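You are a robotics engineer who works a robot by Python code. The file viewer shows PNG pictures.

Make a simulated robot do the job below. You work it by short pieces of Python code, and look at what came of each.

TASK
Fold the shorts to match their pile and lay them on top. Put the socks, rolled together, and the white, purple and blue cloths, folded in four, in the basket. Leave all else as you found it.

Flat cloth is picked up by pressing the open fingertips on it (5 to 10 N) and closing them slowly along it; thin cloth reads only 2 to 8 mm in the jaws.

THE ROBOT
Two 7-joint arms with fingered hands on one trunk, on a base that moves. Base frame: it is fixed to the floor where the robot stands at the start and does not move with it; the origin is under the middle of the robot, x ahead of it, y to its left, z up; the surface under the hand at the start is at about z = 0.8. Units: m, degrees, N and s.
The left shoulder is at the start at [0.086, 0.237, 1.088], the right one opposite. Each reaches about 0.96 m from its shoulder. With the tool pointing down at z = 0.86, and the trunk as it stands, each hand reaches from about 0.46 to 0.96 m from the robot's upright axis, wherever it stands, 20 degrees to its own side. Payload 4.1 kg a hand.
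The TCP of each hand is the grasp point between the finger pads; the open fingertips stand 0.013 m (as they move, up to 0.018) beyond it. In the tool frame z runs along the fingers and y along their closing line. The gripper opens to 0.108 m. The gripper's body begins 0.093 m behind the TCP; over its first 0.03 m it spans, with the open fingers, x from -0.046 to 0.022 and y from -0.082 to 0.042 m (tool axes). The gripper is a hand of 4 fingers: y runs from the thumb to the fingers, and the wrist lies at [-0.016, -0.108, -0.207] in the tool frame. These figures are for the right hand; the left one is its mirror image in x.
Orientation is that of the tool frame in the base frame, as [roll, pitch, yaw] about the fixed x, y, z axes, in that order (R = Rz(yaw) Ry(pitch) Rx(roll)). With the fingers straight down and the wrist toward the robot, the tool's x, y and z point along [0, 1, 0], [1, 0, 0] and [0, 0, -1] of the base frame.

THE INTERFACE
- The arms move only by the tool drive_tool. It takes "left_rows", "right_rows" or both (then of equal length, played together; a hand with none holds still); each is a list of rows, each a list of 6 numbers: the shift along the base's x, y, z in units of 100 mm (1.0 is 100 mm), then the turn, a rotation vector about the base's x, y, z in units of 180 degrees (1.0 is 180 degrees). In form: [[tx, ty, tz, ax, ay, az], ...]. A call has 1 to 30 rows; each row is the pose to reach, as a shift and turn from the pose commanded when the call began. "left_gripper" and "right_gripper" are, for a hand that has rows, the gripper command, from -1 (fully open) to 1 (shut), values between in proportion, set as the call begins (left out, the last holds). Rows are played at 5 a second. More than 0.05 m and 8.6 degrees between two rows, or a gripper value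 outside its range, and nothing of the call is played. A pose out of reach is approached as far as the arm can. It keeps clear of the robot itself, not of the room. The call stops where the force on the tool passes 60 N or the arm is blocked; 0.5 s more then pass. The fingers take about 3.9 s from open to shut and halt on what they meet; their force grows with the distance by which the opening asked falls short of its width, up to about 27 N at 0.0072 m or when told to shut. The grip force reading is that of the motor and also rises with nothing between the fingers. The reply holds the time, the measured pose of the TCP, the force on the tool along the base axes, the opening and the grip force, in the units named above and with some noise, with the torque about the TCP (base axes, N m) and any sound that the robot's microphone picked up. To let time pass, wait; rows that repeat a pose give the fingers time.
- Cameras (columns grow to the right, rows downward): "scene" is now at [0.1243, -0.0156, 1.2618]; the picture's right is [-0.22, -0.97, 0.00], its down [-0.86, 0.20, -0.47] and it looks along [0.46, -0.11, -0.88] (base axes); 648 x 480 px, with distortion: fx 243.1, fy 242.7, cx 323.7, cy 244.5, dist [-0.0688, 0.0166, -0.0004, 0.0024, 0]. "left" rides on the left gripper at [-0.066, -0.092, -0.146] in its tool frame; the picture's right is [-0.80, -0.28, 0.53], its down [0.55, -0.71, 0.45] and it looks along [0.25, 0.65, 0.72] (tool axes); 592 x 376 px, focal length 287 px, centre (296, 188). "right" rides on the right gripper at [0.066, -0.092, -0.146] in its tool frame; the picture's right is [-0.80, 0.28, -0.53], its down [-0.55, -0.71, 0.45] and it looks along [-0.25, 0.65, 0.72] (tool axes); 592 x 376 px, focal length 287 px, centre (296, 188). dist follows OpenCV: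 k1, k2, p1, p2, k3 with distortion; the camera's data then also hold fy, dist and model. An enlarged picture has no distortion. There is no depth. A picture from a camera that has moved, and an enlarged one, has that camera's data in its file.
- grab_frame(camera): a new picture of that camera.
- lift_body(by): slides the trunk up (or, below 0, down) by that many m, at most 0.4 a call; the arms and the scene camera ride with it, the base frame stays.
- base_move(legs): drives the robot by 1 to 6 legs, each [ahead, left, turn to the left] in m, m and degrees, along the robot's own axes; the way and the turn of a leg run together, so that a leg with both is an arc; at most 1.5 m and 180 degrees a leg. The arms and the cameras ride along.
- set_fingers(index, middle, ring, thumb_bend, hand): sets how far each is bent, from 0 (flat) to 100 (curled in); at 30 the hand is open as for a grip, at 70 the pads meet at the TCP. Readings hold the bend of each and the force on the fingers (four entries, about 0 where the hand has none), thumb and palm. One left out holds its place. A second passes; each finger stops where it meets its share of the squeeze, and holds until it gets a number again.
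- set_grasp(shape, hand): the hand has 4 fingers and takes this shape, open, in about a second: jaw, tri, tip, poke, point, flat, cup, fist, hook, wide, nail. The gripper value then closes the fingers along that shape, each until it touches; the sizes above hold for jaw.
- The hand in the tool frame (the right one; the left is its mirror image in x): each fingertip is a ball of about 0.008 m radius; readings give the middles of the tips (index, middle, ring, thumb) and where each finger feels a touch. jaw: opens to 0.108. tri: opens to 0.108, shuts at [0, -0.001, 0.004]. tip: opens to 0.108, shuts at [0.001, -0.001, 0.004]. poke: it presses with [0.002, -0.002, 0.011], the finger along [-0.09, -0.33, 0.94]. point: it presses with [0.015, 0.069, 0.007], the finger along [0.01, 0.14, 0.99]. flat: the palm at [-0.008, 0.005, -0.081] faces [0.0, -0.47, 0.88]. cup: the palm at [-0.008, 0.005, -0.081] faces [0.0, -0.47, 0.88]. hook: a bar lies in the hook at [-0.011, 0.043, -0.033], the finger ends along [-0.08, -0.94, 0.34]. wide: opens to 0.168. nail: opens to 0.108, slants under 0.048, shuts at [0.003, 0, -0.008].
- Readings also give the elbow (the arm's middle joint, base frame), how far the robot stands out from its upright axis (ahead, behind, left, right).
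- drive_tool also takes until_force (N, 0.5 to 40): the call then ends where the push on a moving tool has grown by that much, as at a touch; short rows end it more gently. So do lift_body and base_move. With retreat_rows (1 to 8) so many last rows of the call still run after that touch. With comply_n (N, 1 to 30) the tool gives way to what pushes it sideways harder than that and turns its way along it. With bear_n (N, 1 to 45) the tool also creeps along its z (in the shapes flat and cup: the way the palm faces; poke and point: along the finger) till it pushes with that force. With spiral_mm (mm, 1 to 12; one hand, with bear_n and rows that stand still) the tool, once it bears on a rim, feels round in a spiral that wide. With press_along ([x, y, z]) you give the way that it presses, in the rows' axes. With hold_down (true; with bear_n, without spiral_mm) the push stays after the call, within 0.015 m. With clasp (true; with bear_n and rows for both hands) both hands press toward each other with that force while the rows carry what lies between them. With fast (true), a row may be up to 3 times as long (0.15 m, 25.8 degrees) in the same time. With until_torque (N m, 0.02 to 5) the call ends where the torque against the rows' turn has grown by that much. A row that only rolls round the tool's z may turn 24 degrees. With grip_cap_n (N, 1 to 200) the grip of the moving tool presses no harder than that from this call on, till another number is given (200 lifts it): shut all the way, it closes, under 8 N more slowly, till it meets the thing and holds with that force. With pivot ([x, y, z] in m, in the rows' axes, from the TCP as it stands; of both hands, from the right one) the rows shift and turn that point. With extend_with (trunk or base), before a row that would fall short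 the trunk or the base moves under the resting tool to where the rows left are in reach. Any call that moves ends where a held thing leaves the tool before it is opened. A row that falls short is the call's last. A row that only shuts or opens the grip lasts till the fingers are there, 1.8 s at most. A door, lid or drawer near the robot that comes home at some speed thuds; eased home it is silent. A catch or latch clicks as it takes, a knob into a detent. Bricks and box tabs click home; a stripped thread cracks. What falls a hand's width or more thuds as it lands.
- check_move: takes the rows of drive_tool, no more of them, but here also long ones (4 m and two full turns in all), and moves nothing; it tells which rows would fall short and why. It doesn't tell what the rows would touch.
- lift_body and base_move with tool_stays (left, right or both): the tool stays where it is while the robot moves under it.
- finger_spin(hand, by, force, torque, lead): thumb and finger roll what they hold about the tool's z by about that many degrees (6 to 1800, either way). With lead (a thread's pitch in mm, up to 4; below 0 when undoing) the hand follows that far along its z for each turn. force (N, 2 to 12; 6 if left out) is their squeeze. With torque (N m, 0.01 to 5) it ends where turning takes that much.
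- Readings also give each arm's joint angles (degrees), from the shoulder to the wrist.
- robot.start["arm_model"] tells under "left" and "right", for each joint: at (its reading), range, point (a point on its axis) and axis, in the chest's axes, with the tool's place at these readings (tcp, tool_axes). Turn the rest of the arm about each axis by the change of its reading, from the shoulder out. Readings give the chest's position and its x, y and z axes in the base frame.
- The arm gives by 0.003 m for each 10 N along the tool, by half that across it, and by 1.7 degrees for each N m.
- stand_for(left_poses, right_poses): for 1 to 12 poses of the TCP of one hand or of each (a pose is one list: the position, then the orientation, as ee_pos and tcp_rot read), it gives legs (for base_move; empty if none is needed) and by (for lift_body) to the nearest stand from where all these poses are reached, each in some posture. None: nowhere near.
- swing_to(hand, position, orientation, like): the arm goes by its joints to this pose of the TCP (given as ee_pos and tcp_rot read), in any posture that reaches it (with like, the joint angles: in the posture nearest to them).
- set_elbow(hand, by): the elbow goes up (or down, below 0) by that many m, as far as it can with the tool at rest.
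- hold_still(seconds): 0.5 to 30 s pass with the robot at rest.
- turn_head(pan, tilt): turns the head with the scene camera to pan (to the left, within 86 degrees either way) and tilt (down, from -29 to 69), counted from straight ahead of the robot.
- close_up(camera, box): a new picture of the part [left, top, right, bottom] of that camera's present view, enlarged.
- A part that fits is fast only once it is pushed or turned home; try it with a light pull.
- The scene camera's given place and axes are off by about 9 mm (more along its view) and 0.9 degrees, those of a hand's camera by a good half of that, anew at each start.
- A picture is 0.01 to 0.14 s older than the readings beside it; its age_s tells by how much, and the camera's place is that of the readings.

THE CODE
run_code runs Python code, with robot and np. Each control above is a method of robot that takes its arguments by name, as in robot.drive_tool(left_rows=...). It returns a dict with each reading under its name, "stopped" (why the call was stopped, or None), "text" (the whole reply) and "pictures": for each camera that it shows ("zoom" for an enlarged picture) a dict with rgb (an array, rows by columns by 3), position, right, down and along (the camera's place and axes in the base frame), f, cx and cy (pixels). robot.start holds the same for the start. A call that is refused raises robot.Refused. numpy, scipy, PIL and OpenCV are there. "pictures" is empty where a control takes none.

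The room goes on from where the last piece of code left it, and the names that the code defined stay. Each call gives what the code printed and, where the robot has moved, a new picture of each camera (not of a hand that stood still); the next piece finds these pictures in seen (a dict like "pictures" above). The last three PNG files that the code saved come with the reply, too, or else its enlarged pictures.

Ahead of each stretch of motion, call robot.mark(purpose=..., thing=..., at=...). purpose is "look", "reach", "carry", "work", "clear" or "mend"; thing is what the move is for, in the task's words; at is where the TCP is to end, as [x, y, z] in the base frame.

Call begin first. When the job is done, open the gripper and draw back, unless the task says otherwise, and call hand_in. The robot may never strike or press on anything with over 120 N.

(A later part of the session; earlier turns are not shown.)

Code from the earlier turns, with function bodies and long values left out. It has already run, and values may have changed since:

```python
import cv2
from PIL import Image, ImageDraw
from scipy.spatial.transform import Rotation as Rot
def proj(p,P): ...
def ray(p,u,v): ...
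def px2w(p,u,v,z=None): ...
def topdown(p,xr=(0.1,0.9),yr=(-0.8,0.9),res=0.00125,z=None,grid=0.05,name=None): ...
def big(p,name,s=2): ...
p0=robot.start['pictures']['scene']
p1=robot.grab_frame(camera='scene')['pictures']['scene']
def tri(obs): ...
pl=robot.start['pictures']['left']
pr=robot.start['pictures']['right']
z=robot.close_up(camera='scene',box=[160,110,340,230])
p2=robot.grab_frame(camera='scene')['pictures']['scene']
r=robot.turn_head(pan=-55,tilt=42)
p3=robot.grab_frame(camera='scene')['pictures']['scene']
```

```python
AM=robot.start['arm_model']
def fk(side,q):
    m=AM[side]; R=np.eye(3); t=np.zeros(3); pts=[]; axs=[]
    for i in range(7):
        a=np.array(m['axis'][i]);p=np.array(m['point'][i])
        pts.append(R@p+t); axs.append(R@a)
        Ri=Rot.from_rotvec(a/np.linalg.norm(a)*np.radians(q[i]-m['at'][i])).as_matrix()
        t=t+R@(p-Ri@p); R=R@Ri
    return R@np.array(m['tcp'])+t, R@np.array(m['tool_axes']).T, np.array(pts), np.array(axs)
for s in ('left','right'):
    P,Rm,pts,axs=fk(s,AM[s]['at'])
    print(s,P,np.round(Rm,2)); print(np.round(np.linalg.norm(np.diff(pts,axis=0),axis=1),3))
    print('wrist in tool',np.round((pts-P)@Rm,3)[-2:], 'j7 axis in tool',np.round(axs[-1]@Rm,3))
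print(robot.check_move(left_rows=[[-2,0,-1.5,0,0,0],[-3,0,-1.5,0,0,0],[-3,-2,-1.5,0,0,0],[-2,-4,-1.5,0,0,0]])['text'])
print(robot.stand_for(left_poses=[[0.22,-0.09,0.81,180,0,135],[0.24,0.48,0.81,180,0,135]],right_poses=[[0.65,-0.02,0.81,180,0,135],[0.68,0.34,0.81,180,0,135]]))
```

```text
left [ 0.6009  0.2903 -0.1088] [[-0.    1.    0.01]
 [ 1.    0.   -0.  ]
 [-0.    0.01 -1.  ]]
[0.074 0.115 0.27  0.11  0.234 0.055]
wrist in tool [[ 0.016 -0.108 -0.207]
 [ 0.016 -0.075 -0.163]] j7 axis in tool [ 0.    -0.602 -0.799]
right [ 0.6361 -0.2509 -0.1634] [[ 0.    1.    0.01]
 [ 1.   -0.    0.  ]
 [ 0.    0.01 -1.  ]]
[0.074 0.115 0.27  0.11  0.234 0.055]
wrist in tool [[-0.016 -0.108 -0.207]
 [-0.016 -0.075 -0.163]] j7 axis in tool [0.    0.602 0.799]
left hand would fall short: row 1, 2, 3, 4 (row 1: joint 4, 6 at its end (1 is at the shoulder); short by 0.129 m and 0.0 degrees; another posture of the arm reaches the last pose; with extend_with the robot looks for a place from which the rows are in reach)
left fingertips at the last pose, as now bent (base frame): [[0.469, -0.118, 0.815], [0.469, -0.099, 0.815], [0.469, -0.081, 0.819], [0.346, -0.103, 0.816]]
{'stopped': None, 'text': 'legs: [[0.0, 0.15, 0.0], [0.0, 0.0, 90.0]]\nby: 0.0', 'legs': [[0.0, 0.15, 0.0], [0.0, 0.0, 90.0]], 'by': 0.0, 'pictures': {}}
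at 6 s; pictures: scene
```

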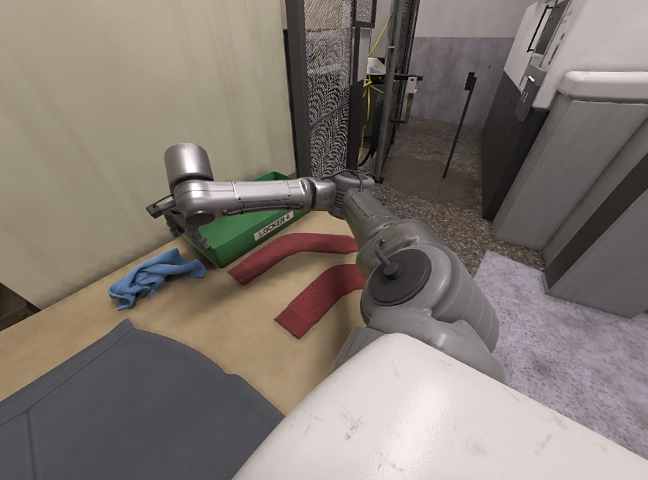

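```python
import time
def rodr(a,th):
    K=np.array([[0,-a[2],a[1]],[a[2],0,-a[0]],[-a[1],a[0],0]]); return np.eye(3)+np.sin(th)*K+(1-np.cos(th))*K@K
_M={s:dict(a=[np.array(a)/np.linalg.norm(a) for a in AM[s]['axis']],p=[np.array(p) for p in AM[s]['point']],at=np.array(AM[s]['at']),rng=np.array(AM[s]['range']),tcp=np.array(AM[s]['tcp']),R=np.array(AM[s]['tool_axes']).T) for s in AM}
def fk(side,q):
    m=_M[side]; R=np.eye(3); t=np.zeros(3); pts=[]; axs=[]
    for i in range(7):
        a=m['a'][i];p=m['p'][i]
        pts.append(R@p+t); axs.append(R@a)
        Ri=rodr(a,np.radians(q[i]-m['at'][i]))
        t=t+R@(p-Ri@p); R=R@Ri
    return R@m['tcp']+t, R@m['R'], np.array(pts), np.array(axs)
def ik(side,P,Rm,q0,iters=60):
    m=_M[side]; q=np.array(q0,float); lo,hi=m['rng'][:,0]+2,m['rng'][:,1]-2; mid=(lo+hi)/2; half=(hi-lo)/2
    for it in range(iters):
        p,R,pts,axs=fk(side,q)
        e=np.r_[P-p,0.3*cv2.Rodrigues(Rm@R.T)[0].ravel()]
        J=np.vstack([np.cross(axs,p-pts).T,0.3*axs.T])
        act=np.ones(7,bool)
        for k in range(3):
            Ja=J*act; Jp=Ja.T@np.linalg.inv(Ja@Ja.T+1e-4*np.eye(6))
            u=(q-mid)/half; g=-0.25*u**5*act if it<iters-8 else np.zeros(7)
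            dq=np.degrees(Jp@e+(np.eye(7)-Jp@Ja)@g)
            bad=((q+dq<lo)&(q<=lo+1e-6))|((q+dq>hi)&(q>=hi-1e-6))
            if not (bad&act).any(): break
            act&=~bad
        s=max(1,np.abs(dq).max()/15); q=np.clip(q+dq/s,lo,hi)
    p,R,pts,axs=fk(side,q)
    err=np.linalg.norm(P-p)+0.3*np.linalg.norm(cv2.Rodrigues(Rm@R.T)[0])
    return q,err,pts
def Rz(d): return rodr(np.array([0,0,1.]),np.radians(d))
R0=np.array([[0,1,0],[1,0,0],[0,0,-1.]])
def Rt(yaw=0,tilt=0,side=0):
    # yaw: heading of tool y (thumb->fingers); tilt>0: fingers point ahead (wrist back); side>0: fingers point to the left of heading
    return Rz(yaw)@rodr(np.array([1.,0,0]),np.radians(side))@rodr(np.array([0,1.,0]),np.radians(-tilt))@R0
t0=time.time()
for cz in (1.08,1.23,1.38):
  for yaw in (0,45,90):
    print('chest z',cz,'yaw',yaw,'(right hand; columns y=0.4..-0.6)')
    for x in np.arange(0.9,0.25,-0.1):
        row=''
        for y in np.arange(0.4,-0.65,-0.1):
            q,e,pts=ik('right',np.array([x,y,0.81-cz]),Rt(yaw),AM['right']['at'],30)
            row+=' o' if e<0.004 else ' .'
        print('%.1f'%x,row)
print(time.time()-t0)
```

```text
chest z 1.08 yaw 0 (right hand; columns y=0.4..-0.6)
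0.9  . . . . . o o o . . .
0.8  . . . o o o o o o o o
0.7  . o o o o o o o o o o
0.6  . o o o o o o o o o o
0.5  . o o o o o o o o o o
0.4  . o o o . . . . . o o
0.3  . o o . . . . . . . o
chest z 1.08 yaw 45 (right hand; columns y=0.4..-0.6)
0.9  . . . . . . . . . . .
0.8  . . . o o o o o o . .
0.7  . o o o o o o o o o o
0.6  o o o o o o o o o o o
0.5  o o o o o o o o o o o
0.4  o o o o . . . . o o o
0.3  o o o . . . . . . o o
chest z 1.08 yaw 90 (right hand; columns y=0.4..-0.6)
0.9  . . . . . . . . . . .
0.8  . . . . . . . . . . .
0.7  . . o o o o o o o . .
0.6  . o o o o o o o o o o
0.5  o o o o o o o o o o o
0.4  o o o o o . o o o o o
0.3  o o o o . . . o o o o
chest z 1.23 yaw 0 (right hand; columns y=0.4..-0.6)
0.9  . . . . . . . . . . .
0.8  . . . o o o o o o o .
0.7  . . o o o o o o o o o
0.6  . o o o o o o o o o o
0.5  . o o o o o o o o o o
0.4  . o o o o o o o o o o
0.3  . o o o o o . . . o o
chest z 1.23 yaw 45 (right hand; columns y=0.4..-0.6)
0.9  . . . . . . . . . . .
0.8  . . . o o o o o . . .
0.7  . . o o o o o o o o .
0.6  . o o o o o o o o o o
0.5  o o o o o o o o o o o
0.4  o o o o o o o o o o o
0.3  . o o o o . . o o o o
chest z 1.23 yaw 90 (right hand; columns y=0.4..-0.6)
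0.9  . . . . . . . . . . .
0.8  . . . . . . . . . . .
0.7  . . . o o o o o o . .
0.6  . o o o o o o o o o .
0.5  o o o o o o o o o o o
0.4  o o o o o o o o o o o
0.3  o o o o o . . o o o o
chest z 1.38 yaw 0 (right hand; columns y=0.4..-0.6)
0.9  . . . . . . . . . . .
0.8  . . . . . o o o . . .
0.7  . . . o o o o o o o .
0.6  . . o o o o o o o o o
0.5  . . o o o o o o o o o
0.4  . . o o o o o o o o o
0.3  . . o o o o o o o o o
chest z 1.38 yaw 45 (right hand; columns y=0.4..-0.6)
0.9  . . . . . . . . . . .
0.8  . . . . . . . . . . .
0.7  . . . o o o o o o . .
0.6  . . o o o o o o o o .
0.5  . o o o o o o o o o o
0.4  . o o o o o o o o o o
0.3  . o o o o o o o o o o
chest z 1.38 yaw 90 (right hand; columns y=0.4..-0.6)
0.9  . . . . . . . . . . .
0.8  . . . . . . . . . . .
0.7  . . . . . . . . . . .
0.6  . . o o o o o o o . .
0.5  . o o o o o o o o o .
0.4  . o o o o o o o o o o
0.3  . o o o o o o o o o o
3.5808300971984863
at 6 s; pictures: none, as the robot has not moved
```

```python
ST={}
def upd(r):
    for k,v in r.items():
        if k not in('pictures','text'): ST[k]=v
    return r
def brief(r=None):
    if r is not None: upd(r)
    s='t %.1f stop=%s base %s chest z %.3f'%(ST['t'],ST.get('stopped'),ST['robot x, y, heading'],ST['chest position'][2])
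    for h in('left','right'):
        s+='\n %s p%s r%s F%s w%.4f g%.1f ff%s q%s'%(h,ST[h+'_ee_pos'],ST[h+'_tcp_rot'],ST[h+'_contact_force'],ST[h+'_gripper_width'],ST[h+'_grasp_force'],ST[h+'_finger forces'],np.round(ST[h+'_joint angles']).astype(int).tolist())
    print(s)
    if r is not None:
        ex=[l for l in r['text'].split('\n') if not any(l.startswith(k+':') for k in ST)]
        if ex: print('  >>',ex)
upd(r)
def leg_to(x,y,hd):
    bx,by,bh=ST['robot x, y, heading']; d=Rz(-bh)[:2,:2]@np.array([x-bx,y-by]); th=np.radians(hd-bh)
    if abs(th)>1e-3:
        V=np.array([[np.sin(th),-(1-np.cos(th))],[1-np.cos(th),np.sin(th)]])/th; d=np.linalg.solve(V,d)
    return [float(d[0]),float(d[1]),float(hd-bh)]
def shot(): 
    return robot.grab_frame(camera='scene')['pictures']['scene']
robot.mark(purpose='look',thing='pile of shorts')
brief(robot.lift_body(by=0.2))
brief(robot.base_move(legs=[leg_to(-0.13,0.12,48)]))
brief(robot.turn_head(pan=0,tilt=48))
p4=shot(); big(p4,'s4.png'); topdown(p4,xr=(0.1,1.0),yr=(-0.3,1.2),name='t4.png')
```

```text
t 8.8 stop=None base [-0.0018, 0.0008, -0.1] chest z 1.282
 left p[0.6093, 0.2911, 1.1663] r[-179.9, 0.1, 90.1] F[-0.6, 0.4, 0.1] w0.1078 g0.0 ff[0.1, 0.1, 0.1, 0.0, 0.0, 0.1] q[47, 62, -26, 128, 56, -98, 58]
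 right p[0.6442, -0.2503, 1.1114] r[-179.8, 0.0, 90.0] F[-0.6, 1.1, 1.0] w0.1078 g0.1 ff[0.0, 0.0, 0.0, 0.0, 0.0, 0.0] q[51, 60, -41, 123, 49, -89, 63]
t 11.6 stop=None base [-0.1305, 0.1174, 49.2] chest z 1.282
 left p[0.0492, 0.7664, 1.1675] r[-180.0, 0.0, 139.3] F[-0.1, 0.2, -1.3] w0.1078 g0.1 ff[0.0, 0.0, 0.1, 0.0, 0.0, 0.1] q[47, 62, -25, 128, 56, -98, 58]
 right p[0.4819, 0.4395, 1.112] r[-179.9, 0.0, 139.1] F[-0.5, 1.0, 2.6] w0.1078 g0.0 ff[0.1, 0.0, 0.0, 0.1, 0.0, 0.0] q[51, 60, -41, 123, 49, -89, 63]
t 13.2 stop=None base [-0.1305, 0.1173, 49.2] chest z 1.282
 left p[0.0486, 0.7668, 1.1674] r[-180.0, 0.1, 139.3] F[0.2, -0.2, -0.6] w0.1078 g0.1 ff[0.0, 0.0, 0.0, 0.0, 0.0, 0.0] q[47, 62, -25, 128, 56, -98, 58]
 right p[0.4813, 0.4396, 1.1123] r[-179.9, 0.0, 139.1] F[-0.4, 1.2, 2.0] w0.1078 g0.0 ff[0.1, 0.1, 0.1, 0.0, 0.0, 0.1] q[51, 60, -41, 123, 49, -89, 63]
at 13 s; pictures: scene, right, left, s4.png, t4.png
```

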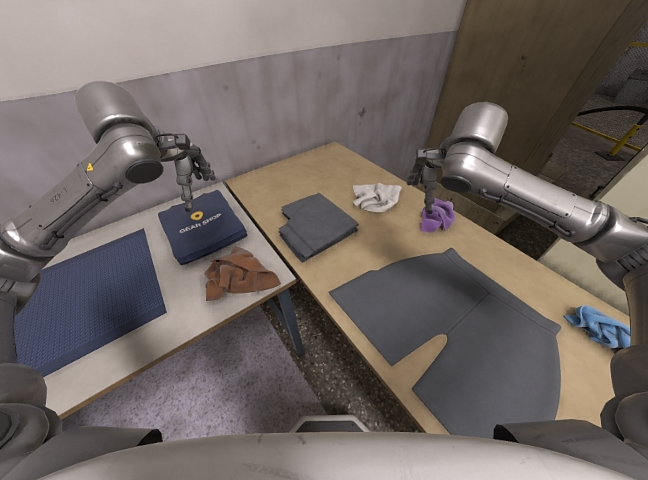

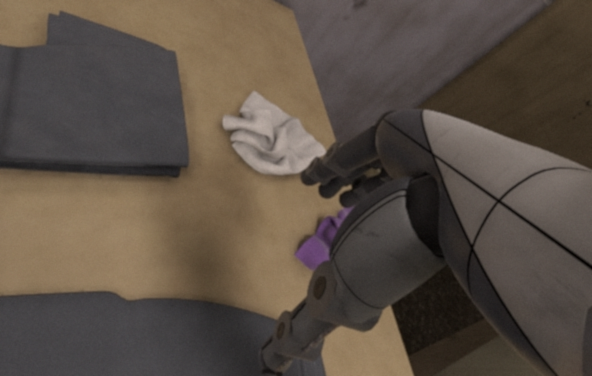

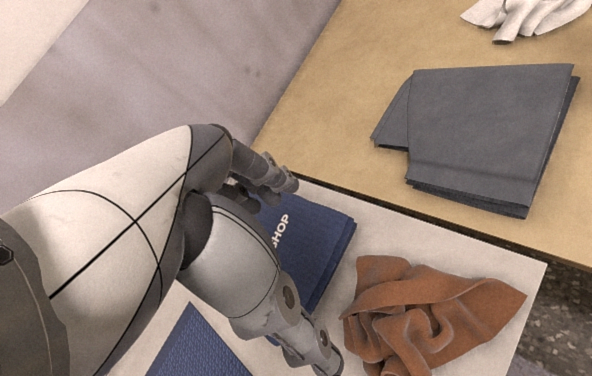

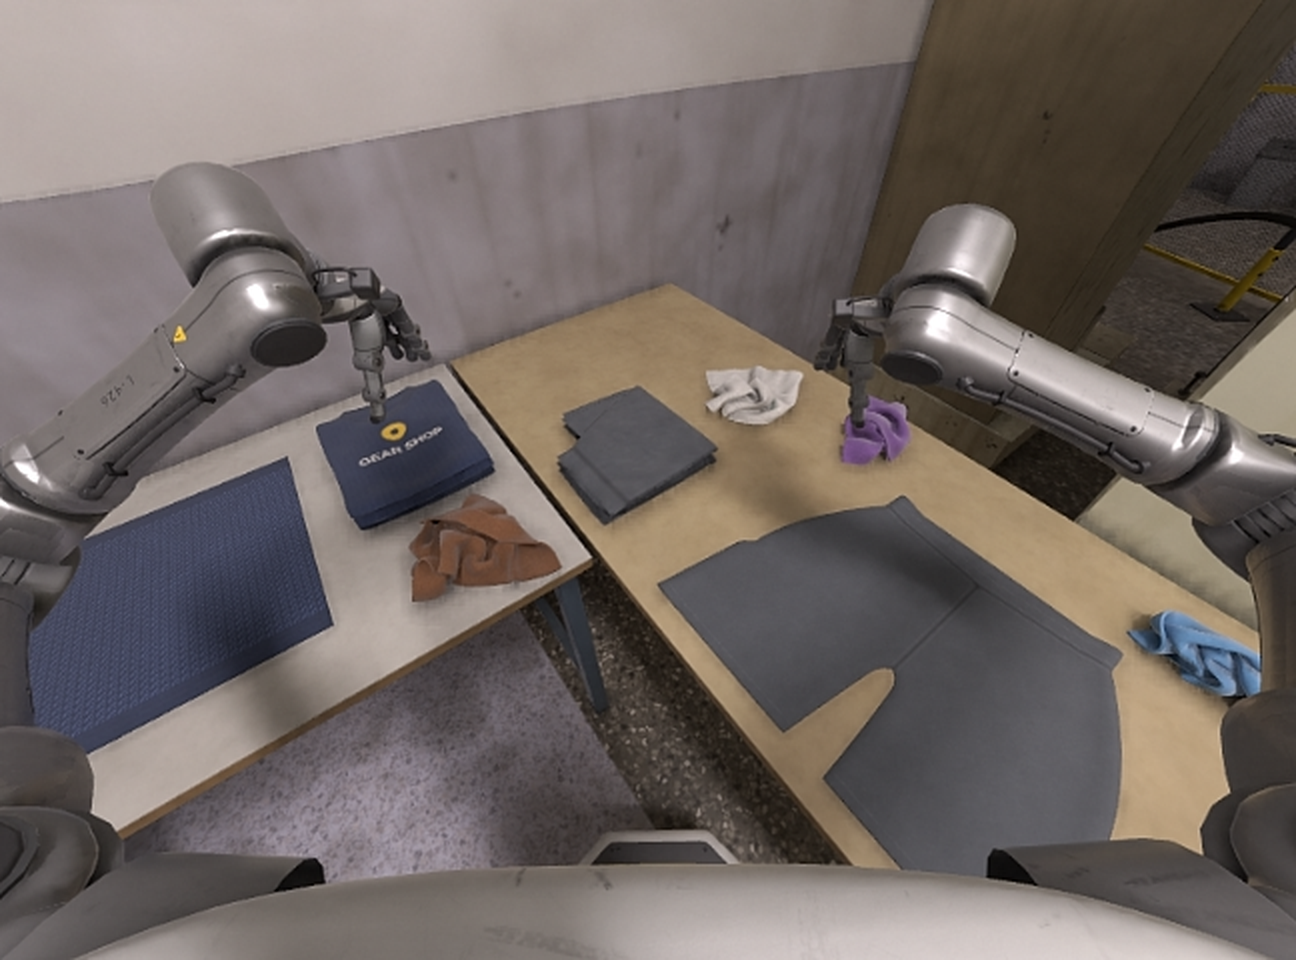

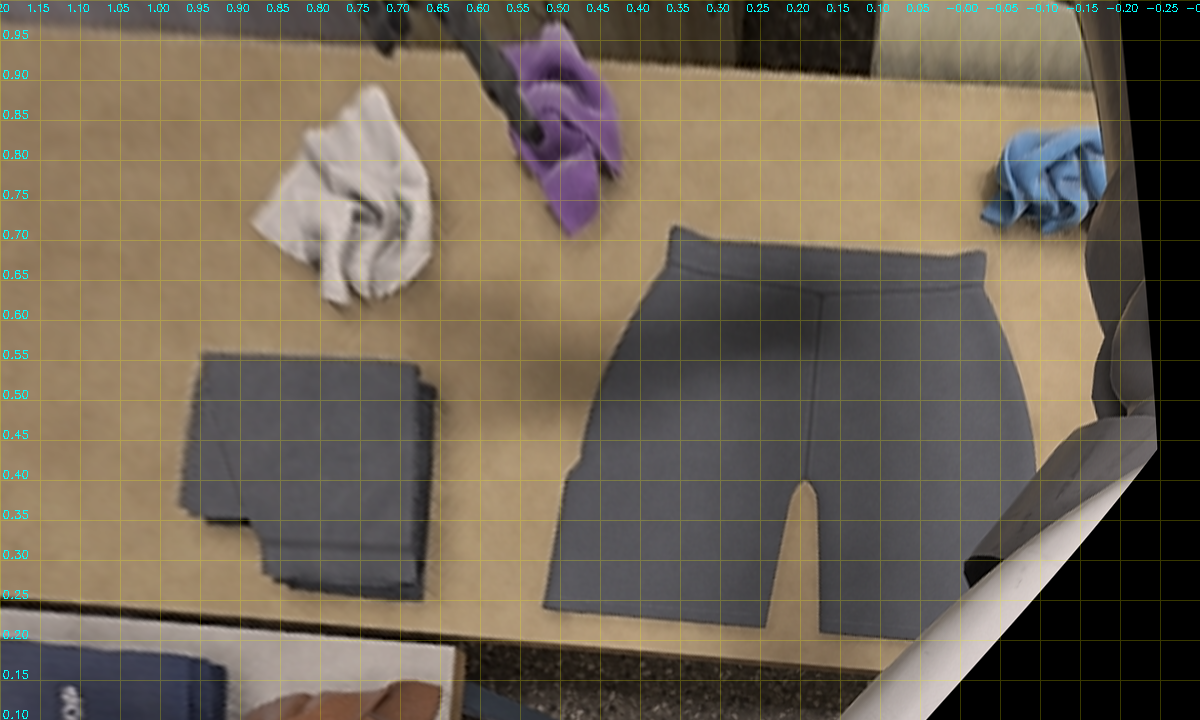

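```python
pl4=seen['left'];pr4=seen['right']
def zoom(cam,box,name,gain=1.0):
    z=robot.close_up(camera=cam,box=[int(b) for b in box])['pictures']['zoom']
    a=np.clip(z['rgb'].astype(float)*gain,0,255).astype(np.uint8)
    if name: Image.fromarray(a).resize((int(a.shape[1]*1.5),int(a.shape[0]*1.5)),Image.LANCZOS).save(name)
    return z
z4=zoom('scene',[262,182,372,268],'z1.png',1.6)
zl4=zoom('left',[350,50,592,230],'z2.png',1.4)
zr4=zoom('right',[0,0,260,190],'z3.png',1.9)
print({k:v for k,v in z4.items() if k!='rgb'},z4['rgb'].shape,zl4['rgb'].shape)
```

```text
{'position': array([-0.0355,  0.2247,  1.4812]), 'right': array([ 7.564e-01, -6.542e-01,  1.000e-04]), 'down': array([-0.4877, -0.564 , -0.6663]), 'along': array([ 0.4359,  0.5039, -0.7457]), 'f': 1345.2, 'cx': 362.2, 'cy': 350.0, 'age_s': 0.022} (481, 648, 3) (376, 592, 3)
at 13 s; pictures: z1.png, z2.png, z3.png
```

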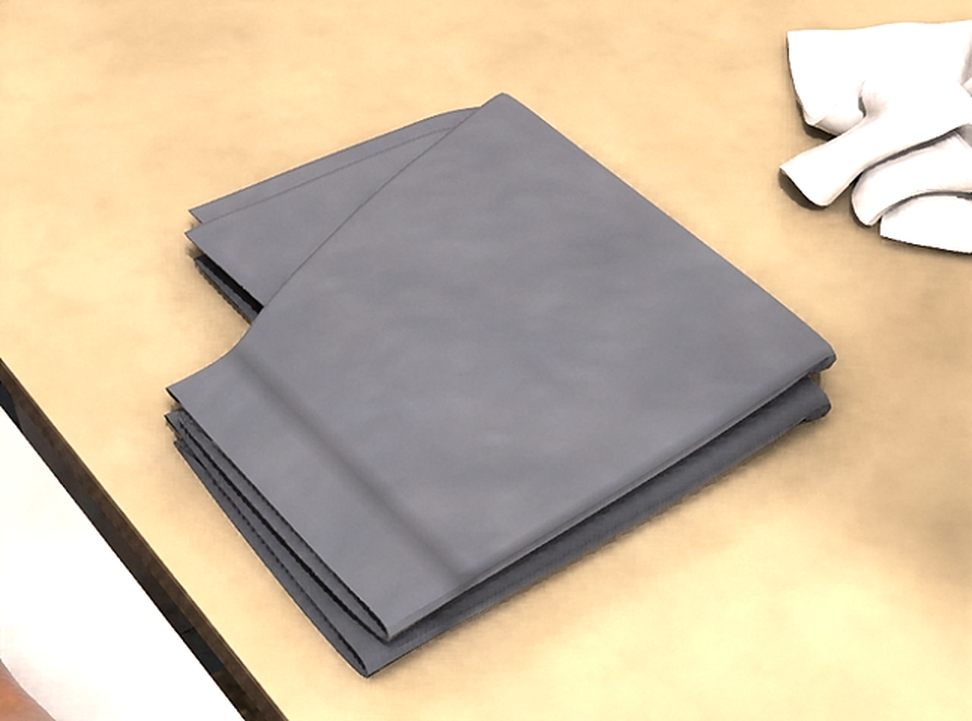

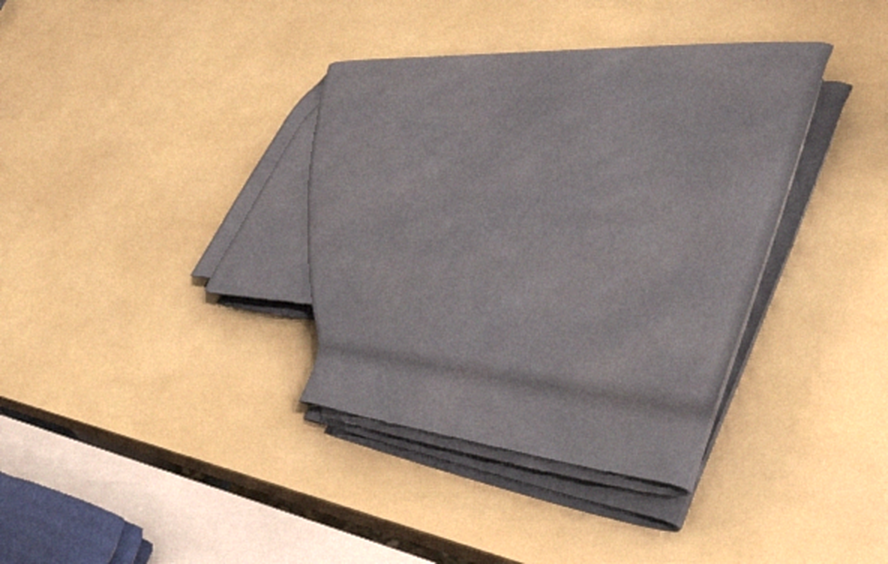

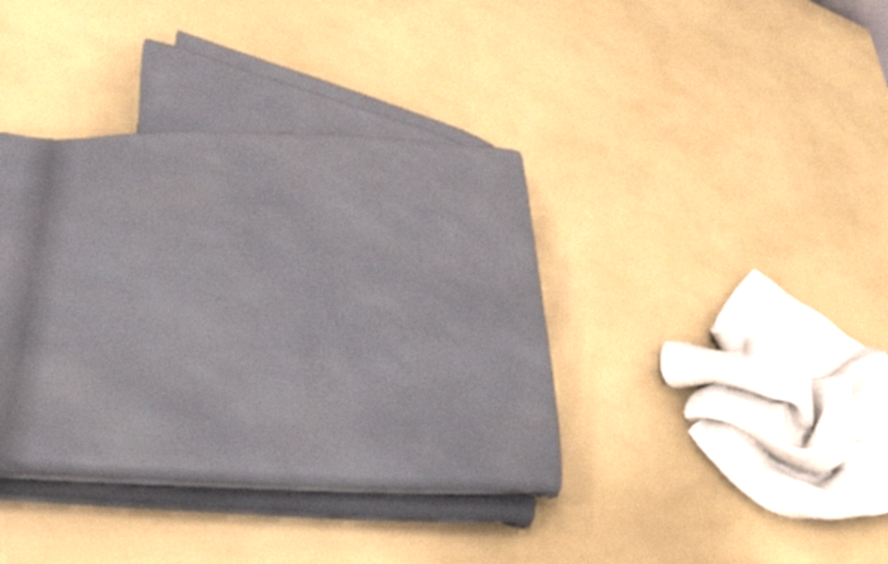

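```python
from scipy.optimize import least_squares
OBS=[]
def add(p,cam,s,**pts):
    for k,(u,v) in pts.items(): OBS.append((p,cam,k,(u+0.5)/s-0.5,(v+0.5)/s-0.5))
add(p0,'scene',2,A=(296,346),B=(574,314),C=(414,521),D=(62,745),E=(361,709),G=(430,367),S1a=(756,324),S1b=(771,365),S2a=(792,457),S2b=(814,516))
add(p1,'scene',2,A=(753,354),B=(994,494),C=(722,538),E=(579,623),F=(622,674),G=(833,440),S1a=(1209,667),S1b=(1191,721),S2a=(1128,836),S2b=(1102,927),T1=(526,178))
add(p2,'scene',2,A=(1173,623),C=(1012,818),T1=(957,324))
add(p3,'scene',2,B=(256,637),G=(54,822),S1a=(455,544),S1b=(487,571),S2a=(548,640),S2b=(598,678))
add(p4,'scene',2,A=(903,495),B=(1122,652),C=(892,669),D=(658,583),E=(784,731),F=(824,777),G=(979,586),T1=(672,283))
add(pl,'left',1,A=(308,251),G=(491,233))
add(pr,'right',1,S1a=(232,371))
add(z4,'scene',1.5,P1=(166,388),P2=(188,211),P3=(184,233),P4=(835,355),P5=(503,93),P6=(388,636),P7=(369,676),W1=(787,32))
add(zl4,'left',1.5,P1=(301,401),P2=(192,275),P3=(207,292),P4=(832,44),P5=(332,62),P6=(690,491),P7=(681,529))
add(zr4,'right',1.5,P2=(178,31),P3=(146,39),P4=(559,493),P5=(520,151),T1=(868,29),W1=(755,268))
FLAT=['A','B','C','D','E','F','G','S1a','S1b','S2a','S2b','T1']
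CAL={c:np.zeros(6) for c in('scene','left','right')}
def cor(p,cam,x=None):
    x=CAL[cam] if x is None else x
    Rm=np.array([p['right'],p['down'],p['along']]).T
    q=dict(p); q['position']=p['position']+Rm@x[:3]; R2=Rm@cv2.Rodrigues(np.array(x[3:],float))[0]
    q['right'],q['down'],q['along']=R2.T; return q
def BA(zt=None):
    names=sorted({o[2] for o in OBS}); X0=[]
    for n in names:
        o=[o for o in OBS if o[2]==n][0]; X0.append(px2w(o[0],o[3],o[4]))
    def res(x):
        c={k:x[6*i:6*i+6] for i,k in enumerate(('scene','left','right'))}; z=x[18]; X=dict(zip(names,x[19:].reshape(-1,3))); r=[]
        for p,cam,n,u,v in OBS:
            sig=max(0.5,p['f']*0.0012)
            r+=list((proj(cor(p,cam,c[cam]),X[n])-[u,v])/sig)
        for k in c:
            s=1 if k=='scene' else 0.6
            r+=list(c[k][:3]/(0.008*s))+list(c[k][3:]/np.radians(0.7*s))
        for n in names:
            if n in FLAT: r.append((X[n][2]-z)/0.0015)
        r.append((z-0.8)/0.02 if zt is None else (z-zt)/0.001)
        return np.array(r)
    s=least_squares(res,np.r_[np.zeros(18),0.8,np.ravel(X0)],x_scale=0.01,loss='soft_l1',f_scale=2)
    for i,k in enumerate(('scene','left','right')): CAL[k]=s.x[6*i:6*i+6]; print(k,np.round(CAL[k][:3]*1000,1),np.round(np.degrees(CAL[k][3:]),2))
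    print('z',s.x[18],'rms',np.sqrt(np.mean(s.fun[:2*len(OBS)]**2)))
    for i,o in enumerate(OBS):
        if np.abs(s.fun[2*i:2*i+2]).max()>2.2: print('  out',i,o[1],o[2],np.round(s.fun[2*i:2*i+2],1))
    return dict(zip(names,s.x[19:].reshape(-1,3)))
PT=BA()
for k,v in PT.items(): print(k,np.round(v,4))
```

```text
scene [  3.9   4.9 -15. ] [ 0.53 -0.24  1.46]
left [ -5.6 -16.6  -5.4] [-0.13  0.2   1.  ]
right [-2.4  0.5  3.9] [-0.3   0.34  0.05]
z 0.7995096479344296 rms 0.6487512304281339
  out 22 scene C [ 1.6 -3.1]
A [0.7108 0.3507 0.8027]
B [ 0.6671 -0.0402  0.7993]
C [0.3911 0.1863 0.7988]
D [0.2394 0.5238 0.7998]
E [0.2086 0.241  0.7994]
F [0.2005 0.1707 0.799 ]
G [0.6201 0.163  0.7998]
P1 [0.2839 0.8715 0.8134]
P2 [0.3728 0.9814 0.8096]
P3 [0.358  0.9631 0.8132]
P4 [0.53   0.6614 0.8217]
P5 [0.5541 0.9325 0.8213]
P6 [0.2655 0.6763 0.8147]
P7 [0.2529 0.6769 0.7963]
S1a [ 0.582  -0.2814  0.7987]
S1b [ 0.5071 -0.2729  0.7993]
S2a [ 0.368  -0.2437  0.7996]
S2b [ 0.2909 -0.2391  0.7995]
T1 [1.0131 1.2992 0.7992]
W1 [0.7389 0.8889 0.7961]
at 13 s; pictures: none, as the robot has not moved
```

```python
def Rtool(h,S=None):
    S=ST if S is None else S
    return Rot.from_euler('xyz',S[h+'_tcp_rot'],degrees=True).as_matrix()
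def tips(h,S=None):
    S=ST if S is None else S
    return np.array(S[h+'_ee_pos'])+np.array(S[h+'_fingertips'])@Rtool(h,S).T
def mark_img(z,cam,P,name,s=1.5,gain=1.3):
    a=cv2.resize(np.clip(z['rgb']*float(gain),0,255).astype(np.uint8),None,fx=s,fy=s,interpolation=cv2.INTER_CUBIC)
    for pp,col in((z,(255,0,0)),(cor(z,cam),(0,255,0))):
        for X in P:
            u,v=(proj(pp,X)+0.5)*s-0.5; rad=0.008*pp['f']*s/((X-pp['position'])@pp['along'])
            cv2.circle(a,(int(round(u)),int(round(v))),int(round(rad)),col,1)
    if name: Image.fromarray(a).save(name)
    return a
za=zoom('left',[200,130,420,376],None); zb=zoom('right',[180,130,400,376],None)
a=mark_img(za,'left',tips('left'),'z1.png',2); b=mark_img(zb,'right',tips('right'),'z2.png',2,1.8)
zc=zoom('scene',[160,150,240,220],None); zd=zoom('scene',[390,150,470,220],None)
Image.fromarray(np.hstack([mark_img(zc,'scene',tips('left'),None,1),mark_img(zd,'scene',tips('right'),None,1)])).save('z3.png')
```

```text
at 13 s; pictures: z1.png, z2.png, z3.png
```

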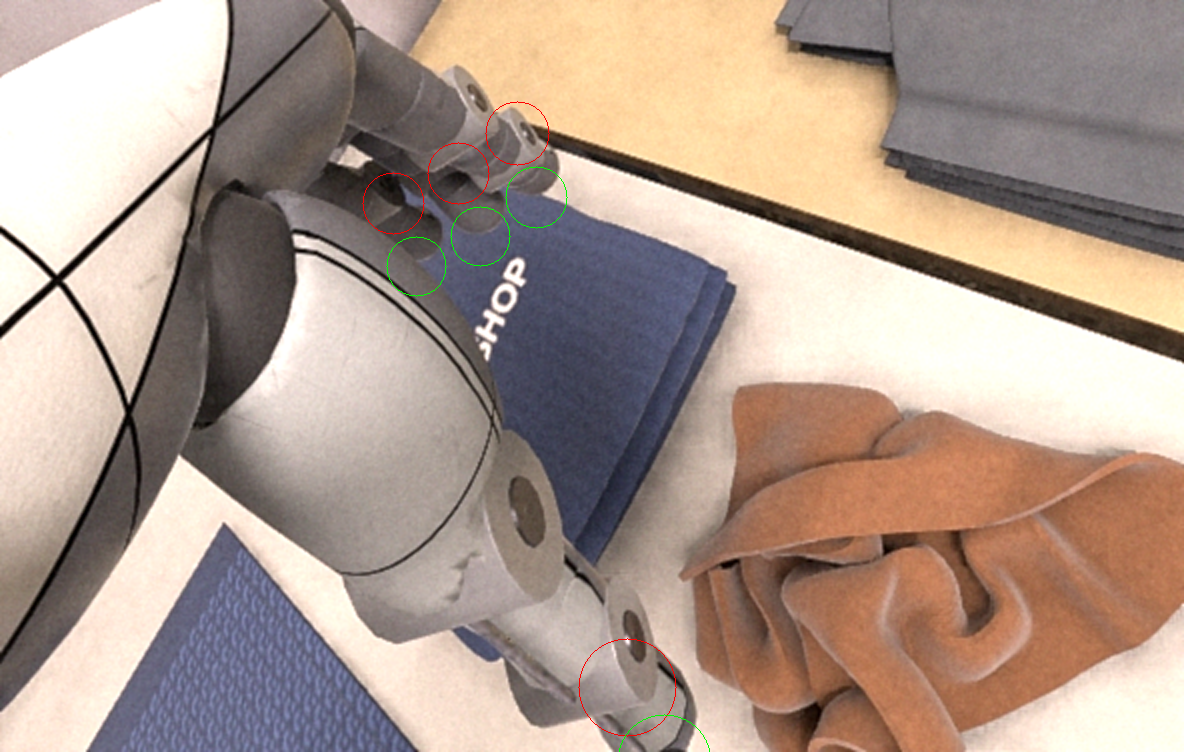

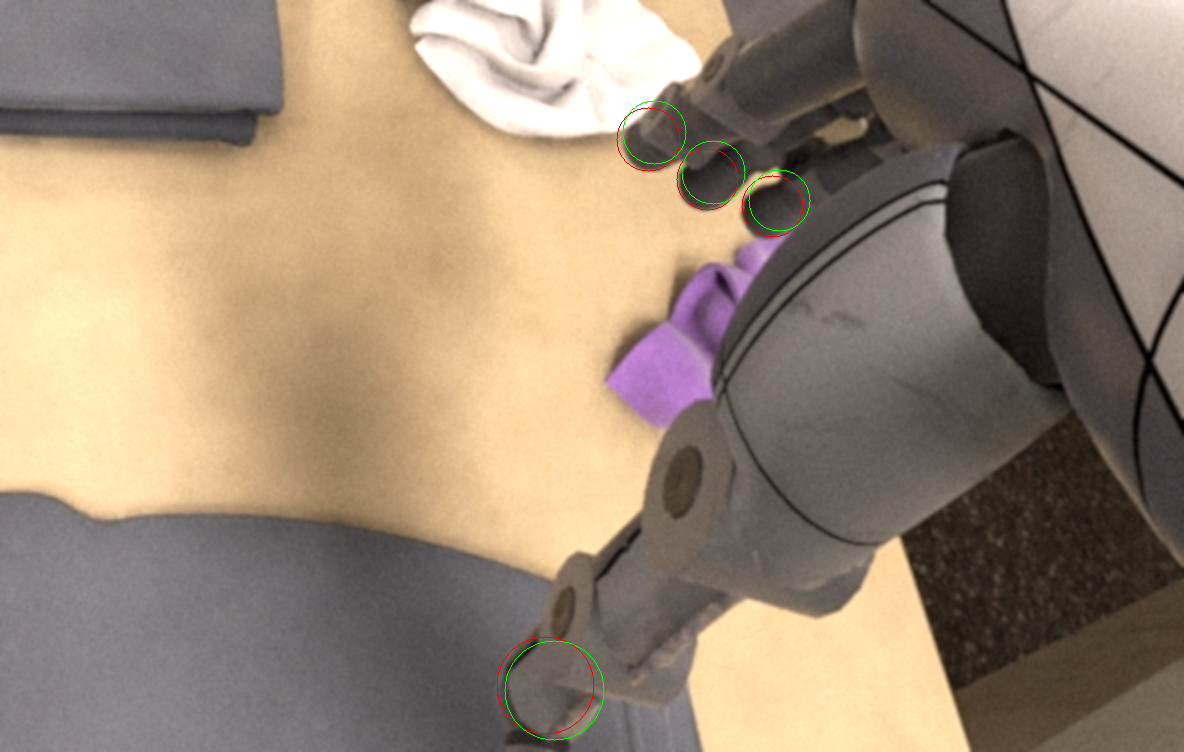

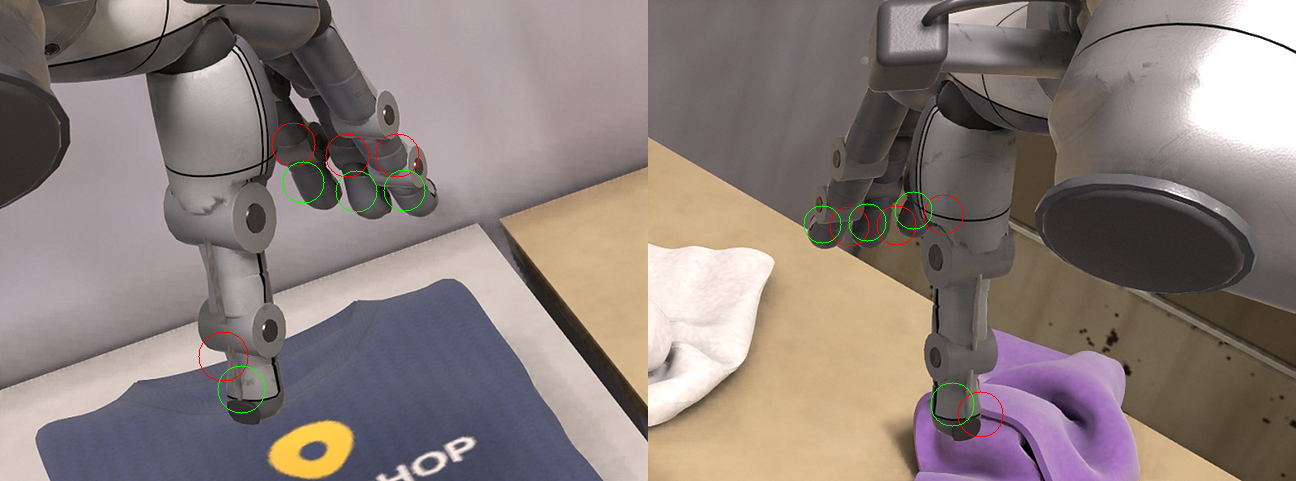

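```python
KN=[]
def addk(p,cam,s,P,uvs):
    for X,uv in zip(P,uvs):
        if uv is not None: KN.append((p,cam,np.array(X),(uv[0]+0.5)/s-0.5,(uv[1]+0.5)/s-0.5))
addk(za,'left',2,tips('left'),[(527,165),(472,202),(411,230),(645,722)])
addk(zb,'right',2,tips('right'),[(648,137),(709,179),(773,206),(547,687)])
addk(zc,'scene',1,tips('left'),[(418,197),(366,198),(318,190),(257,397)])
addk(zd,'scene',1,tips('right'),[(174,231),(214,230),None,(307,414)])
def BA(zt=None):
    names=sorted({o[2] for o in OBS}); X0=[]
    for n in names:
        o=[o for o in OBS if o[2]==n][0]; X0.append(px2w(o[0],o[3],o[4]))
    def res(x):
        c={k:x[6*i:6*i+6] for i,k in enumerate(('scene','left','right'))}; z=x[18]; X=dict(zip(names,x[19:].reshape(-1,3))); r=[]
        for p,cam,n,u,v in OBS:
            sig=max(0.6,p['f']*0.002)
            r+=list((proj(cor(p,cam,c[cam]),X[n])-[u,v])/sig)
        for p,cam,Y,u,v in KN:
            sig=0.001*p['f']/np.linalg.norm(Y-p['position'])
            r+=list((proj(cor(p,cam,c[cam]),Y)-[u,v])/sig)
        for k in c:
            s=1 if k=='scene' else 0.6
            r+=list(c[k][:3]/(0.008*s))+list(c[k][3:]/np.radians(0.7*s))
        for n in names:
            if n in FLAT: r.append((X[n][2]-z)/0.0015)
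        r.append((z-0.8)/0.02 if zt is None else (z-zt)/0.001)
        return np.array(r)
    s=least_squares(res,np.r_[np.zeros(18),0.8,np.ravel(X0)],x_scale=0.01,loss='soft_l1',f_scale=2)
    for i,k in enumerate(('scene','left','right')): CAL[k]=s.x[6*i:6*i+6]; print(k,np.round(CAL[k][:3]*1000,1),np.round(np.degrees(CAL[k][3:]),2))
    print('z',s.x[18],'rms',np.sqrt(np.mean(s.fun[:2*len(OBS)]**2)))
    for i,o in enumerate(OBS+KN):
        if np.abs(s.fun[2*i:2*i+2]).max()>2.0: print('  out',i,o[1],o[2],np.round(s.fun[2*i:2*i+2],1))
    return dict(zip(names,s.x[19:].reshape(-1,3)))
PT=BA()
for k,v in PT.items(): print(k,np.round(v,4))
```

```text
scene [  4.2   2.9 -18.9] [ 0.54 -0.43  1.33]
left [-2.6 -6.7 -4.6] [ 0.49 -0.17  0.21]
right [-0.9 -0.3  0.5] [-0.08  0.13  0.05]
z 0.8061900109597077 rms 0.7771527201015216
  out 0 scene A [1.4 2. ]
  out 22 scene C [ 0.8 -3.8]
  out 38 left A [-2.4 -0.8]
  out 39 left G [ 0.6 -2.4]
  out 75 scene [0.5284355  0.47919969 1.10829389] [3.6 0.2]
A [0.7003 0.3481 0.8125]
B [ 0.6638 -0.0374  0.8061]
C [0.3891 0.1865 0.8057]
D [0.237  0.5233 0.8064]
E [0.207  0.2407 0.8059]
F [0.1989 0.1706 0.8056]
G [0.6158 0.1656 0.806 ]
P1 [0.2794 0.8698 0.8202]
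P2 [0.3688 0.9813 0.8151]
P3 [0.3541 0.963  0.8186]
P4 [0.5288 0.6643 0.8238]
P5 [0.5511 0.935  0.8255]
P6 [0.2635 0.6777 0.8178]
P7 [0.2512 0.6784 0.7993]
S1a [ 0.5811 -0.2791  0.8047]
S1b [ 0.5051 -0.2697  0.8062]
S2a [ 0.3667 -0.2412  0.8064]
S2b [ 0.29   -0.2369  0.8064]
T1 [1.0051 1.2984 0.8058]
W1 [0.7358 0.8915 0.7999]
at 13 s; pictures: none, as the robot has not moved
```

```python
TZ=0.805
def C(p,cam='scene'): return cor(p,cam)
topdown(C(p4),xr=(0.1,0.8),yr=(-0.2,1.05),res=0.001,name='t4.png')
topdown(C(p0),xr=(0.1,0.95),yr=(-0.75,0.6),res=0.001,name='t0.png')
M=np.array([0.203,0.2056]); hd=-5.8; U=Rz(hd)[:2,0]; V=Rz(hd)[:2,1]
for k in 'ABCDEFG': print(k,np.round([(PT[k][:2]-M)@U,(PT[k][:2]-M)@V],4))
def segd(a,b,c,d):
    t=np.linspace(0,1,9)[:,None]; P=a+(b-a)*t; Q=c+(d-c)*t
    return np.linalg.norm(P[:,None]-Q[None],axis=-1).min()
def caps(h,q):
    p,R,pts,axs=fk(h,q); w=pts[5]; ax=(pts[6]-pts[5])/0.055
    return [(pts[1],pts[3],0.06),(pts[3],w,0.05),(w,w-ax*0.11,0.045),(w,p+R@np.array([0,0,-0.03]),0.05),(w,p+R@np.array([0.066*(1 if h=='right' else -1),-0.092,-0.146]),0.025)]
def clearance(ql,qr):
    return min(segd(a,b,c,d)-r1-r2 for a,b,r1 in caps('left',ql) for c,d,r2 in caps('right',qr))
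def tobody(P,Rm,base,cz):
    Rb=Rz(base[2]); return Rb.T@(np.array(P)-[base[0],base[1],cz])-[0.0043,0,0],Rb.T@Rm
def margin(h,q): 
    r=_M[h]['rng']; return np.minimum(q-r[:,0],r[:,1]-q).min()
def evalpath(paths,base,cz,q0=None,verbose=False,it=20):
    qs={h:np.array(ST[h+'_joint angles'] if q0 is None else q0[h]) for h in paths}; worst=0; cl=9; mg=99
    n=len(list(paths.values())[0])
    for i in range(n):
        s=''
        for h in paths:
            P,Rm=tobody(*paths[h][i],base,cz); qs[h],e,pts=ik(h,P,Rm,qs[h],40 if i==0 else it); worst=max(worst,e); mg=min(mg,margin(h,qs[h]))
            s+=' %s e%.3f %s elb z%.2f'%(h[0],e,np.round(qs[h]).astype(int),pts[3][2]+cz)
        if len(paths)==2: c=clearance(qs['left'],qs['right']); cl=min(cl,c); s+=' cl %.2f'%c
        if verbose: print(i,s)
    return round(worst,3),round(cl,3),round(mg)
def W(u,v,z): return np.r_[M+u*U+v*V,z]
def foldpath(n=7,sl=50,sr=35,tl=0,tr=10,yl=0,yr=0):
    L=[];R=[]
    for s in np.linspace(0,1,n):
        c=np.cos(np.pi*s); hz=np.sin(np.pi*s)
        L.append((W(0.055,-0.295*c,0.82+0.16*hz),Rt(hd+yl,tl*hz,-sl*s)))
        R.append((W(0.43,-0.18*c,0.82+0.12*hz),Rt(hd+yr,tr*min(1,3*s),-sr*s)))
    return {'left':L,'right':R}
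t0=time.time(); out=[]
fp=foldpath()
for bx in(-0.08,-0.14,-0.2):
  for by in(0.05,0.15,0.25):
    for bh in(0,15,30):
      for cz in(1.2,1.28):
        out.append((evalpath(fp,(bx,by,bh),cz,it=14),(bx,by,bh,cz)))
out.sort(key=lambda o:o[0][0]); 
for o in out[:15]: print(o)
print(time.time()-t0)
```

```text
A [0.4803 0.1921]
B [ 0.483  -0.1952]
C [ 0.1871 -0.0002]
D [0.0018 0.3195]
E [0.0004 0.0353]
F [-0.0005 -0.0353]
G [0.4147 0.0019]
((np.float64(0.026), np.float64(0.02), 2), (-0.08, 0.15, 15, 1.28))
((np.float64(0.027), np.float64(-0.031), 2), (-0.14, 0.15, 15, 1.2))
((np.float64(0.03), np.float64(0.068), 2), (-0.08, 0.05, 30, 1.28))
((np.float64(0.037), np.float64(0.0), 3), (-0.14, 0.05, 30, 1.2))
((np.float64(0.045), np.float64(0.012), 2), (-0.08, 0.05, 30, 1.2))
((np.float64(0.055), np.float64(0.005), 2), (-0.08, 0.15, 30, 1.28))
((np.float64(0.062), np.float64(0.016), 2), (-0.14, 0.15, 15, 1.28))
((np.float64(0.063), np.float64(-0.074), 2), (-0.14, 0.25, 0, 1.2))
((np.float64(0.067), np.float64(0.06), 7), (-0.14, 0.05, 30, 1.28))
((np.float64(0.072), np.float64(-0.032), 5), (-0.2, 0.15, 15, 1.2))
((np.float64(0.077), np.float64(-0.029), 2), (-0.14, 0.25, 0, 1.28))
((np.float64(0.077), np.float64(0.004), 7), (-0.2, 0.05, 30, 1.2))
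((np.float64(0.081), np.float64(-0.027), 2), (-0.08, 0.25, 0, 1.28))
((np.float64(0.082), np.float64(-0.023), 2), (-0.08, 0.15, 15, 1.2))
((np.float64(0.087), np.float64(-0.081), 2), (-0.2, 0.25, 0, 1.2))
3.609755754470825
at 13 s; pictures: t4.png, t0.png
```

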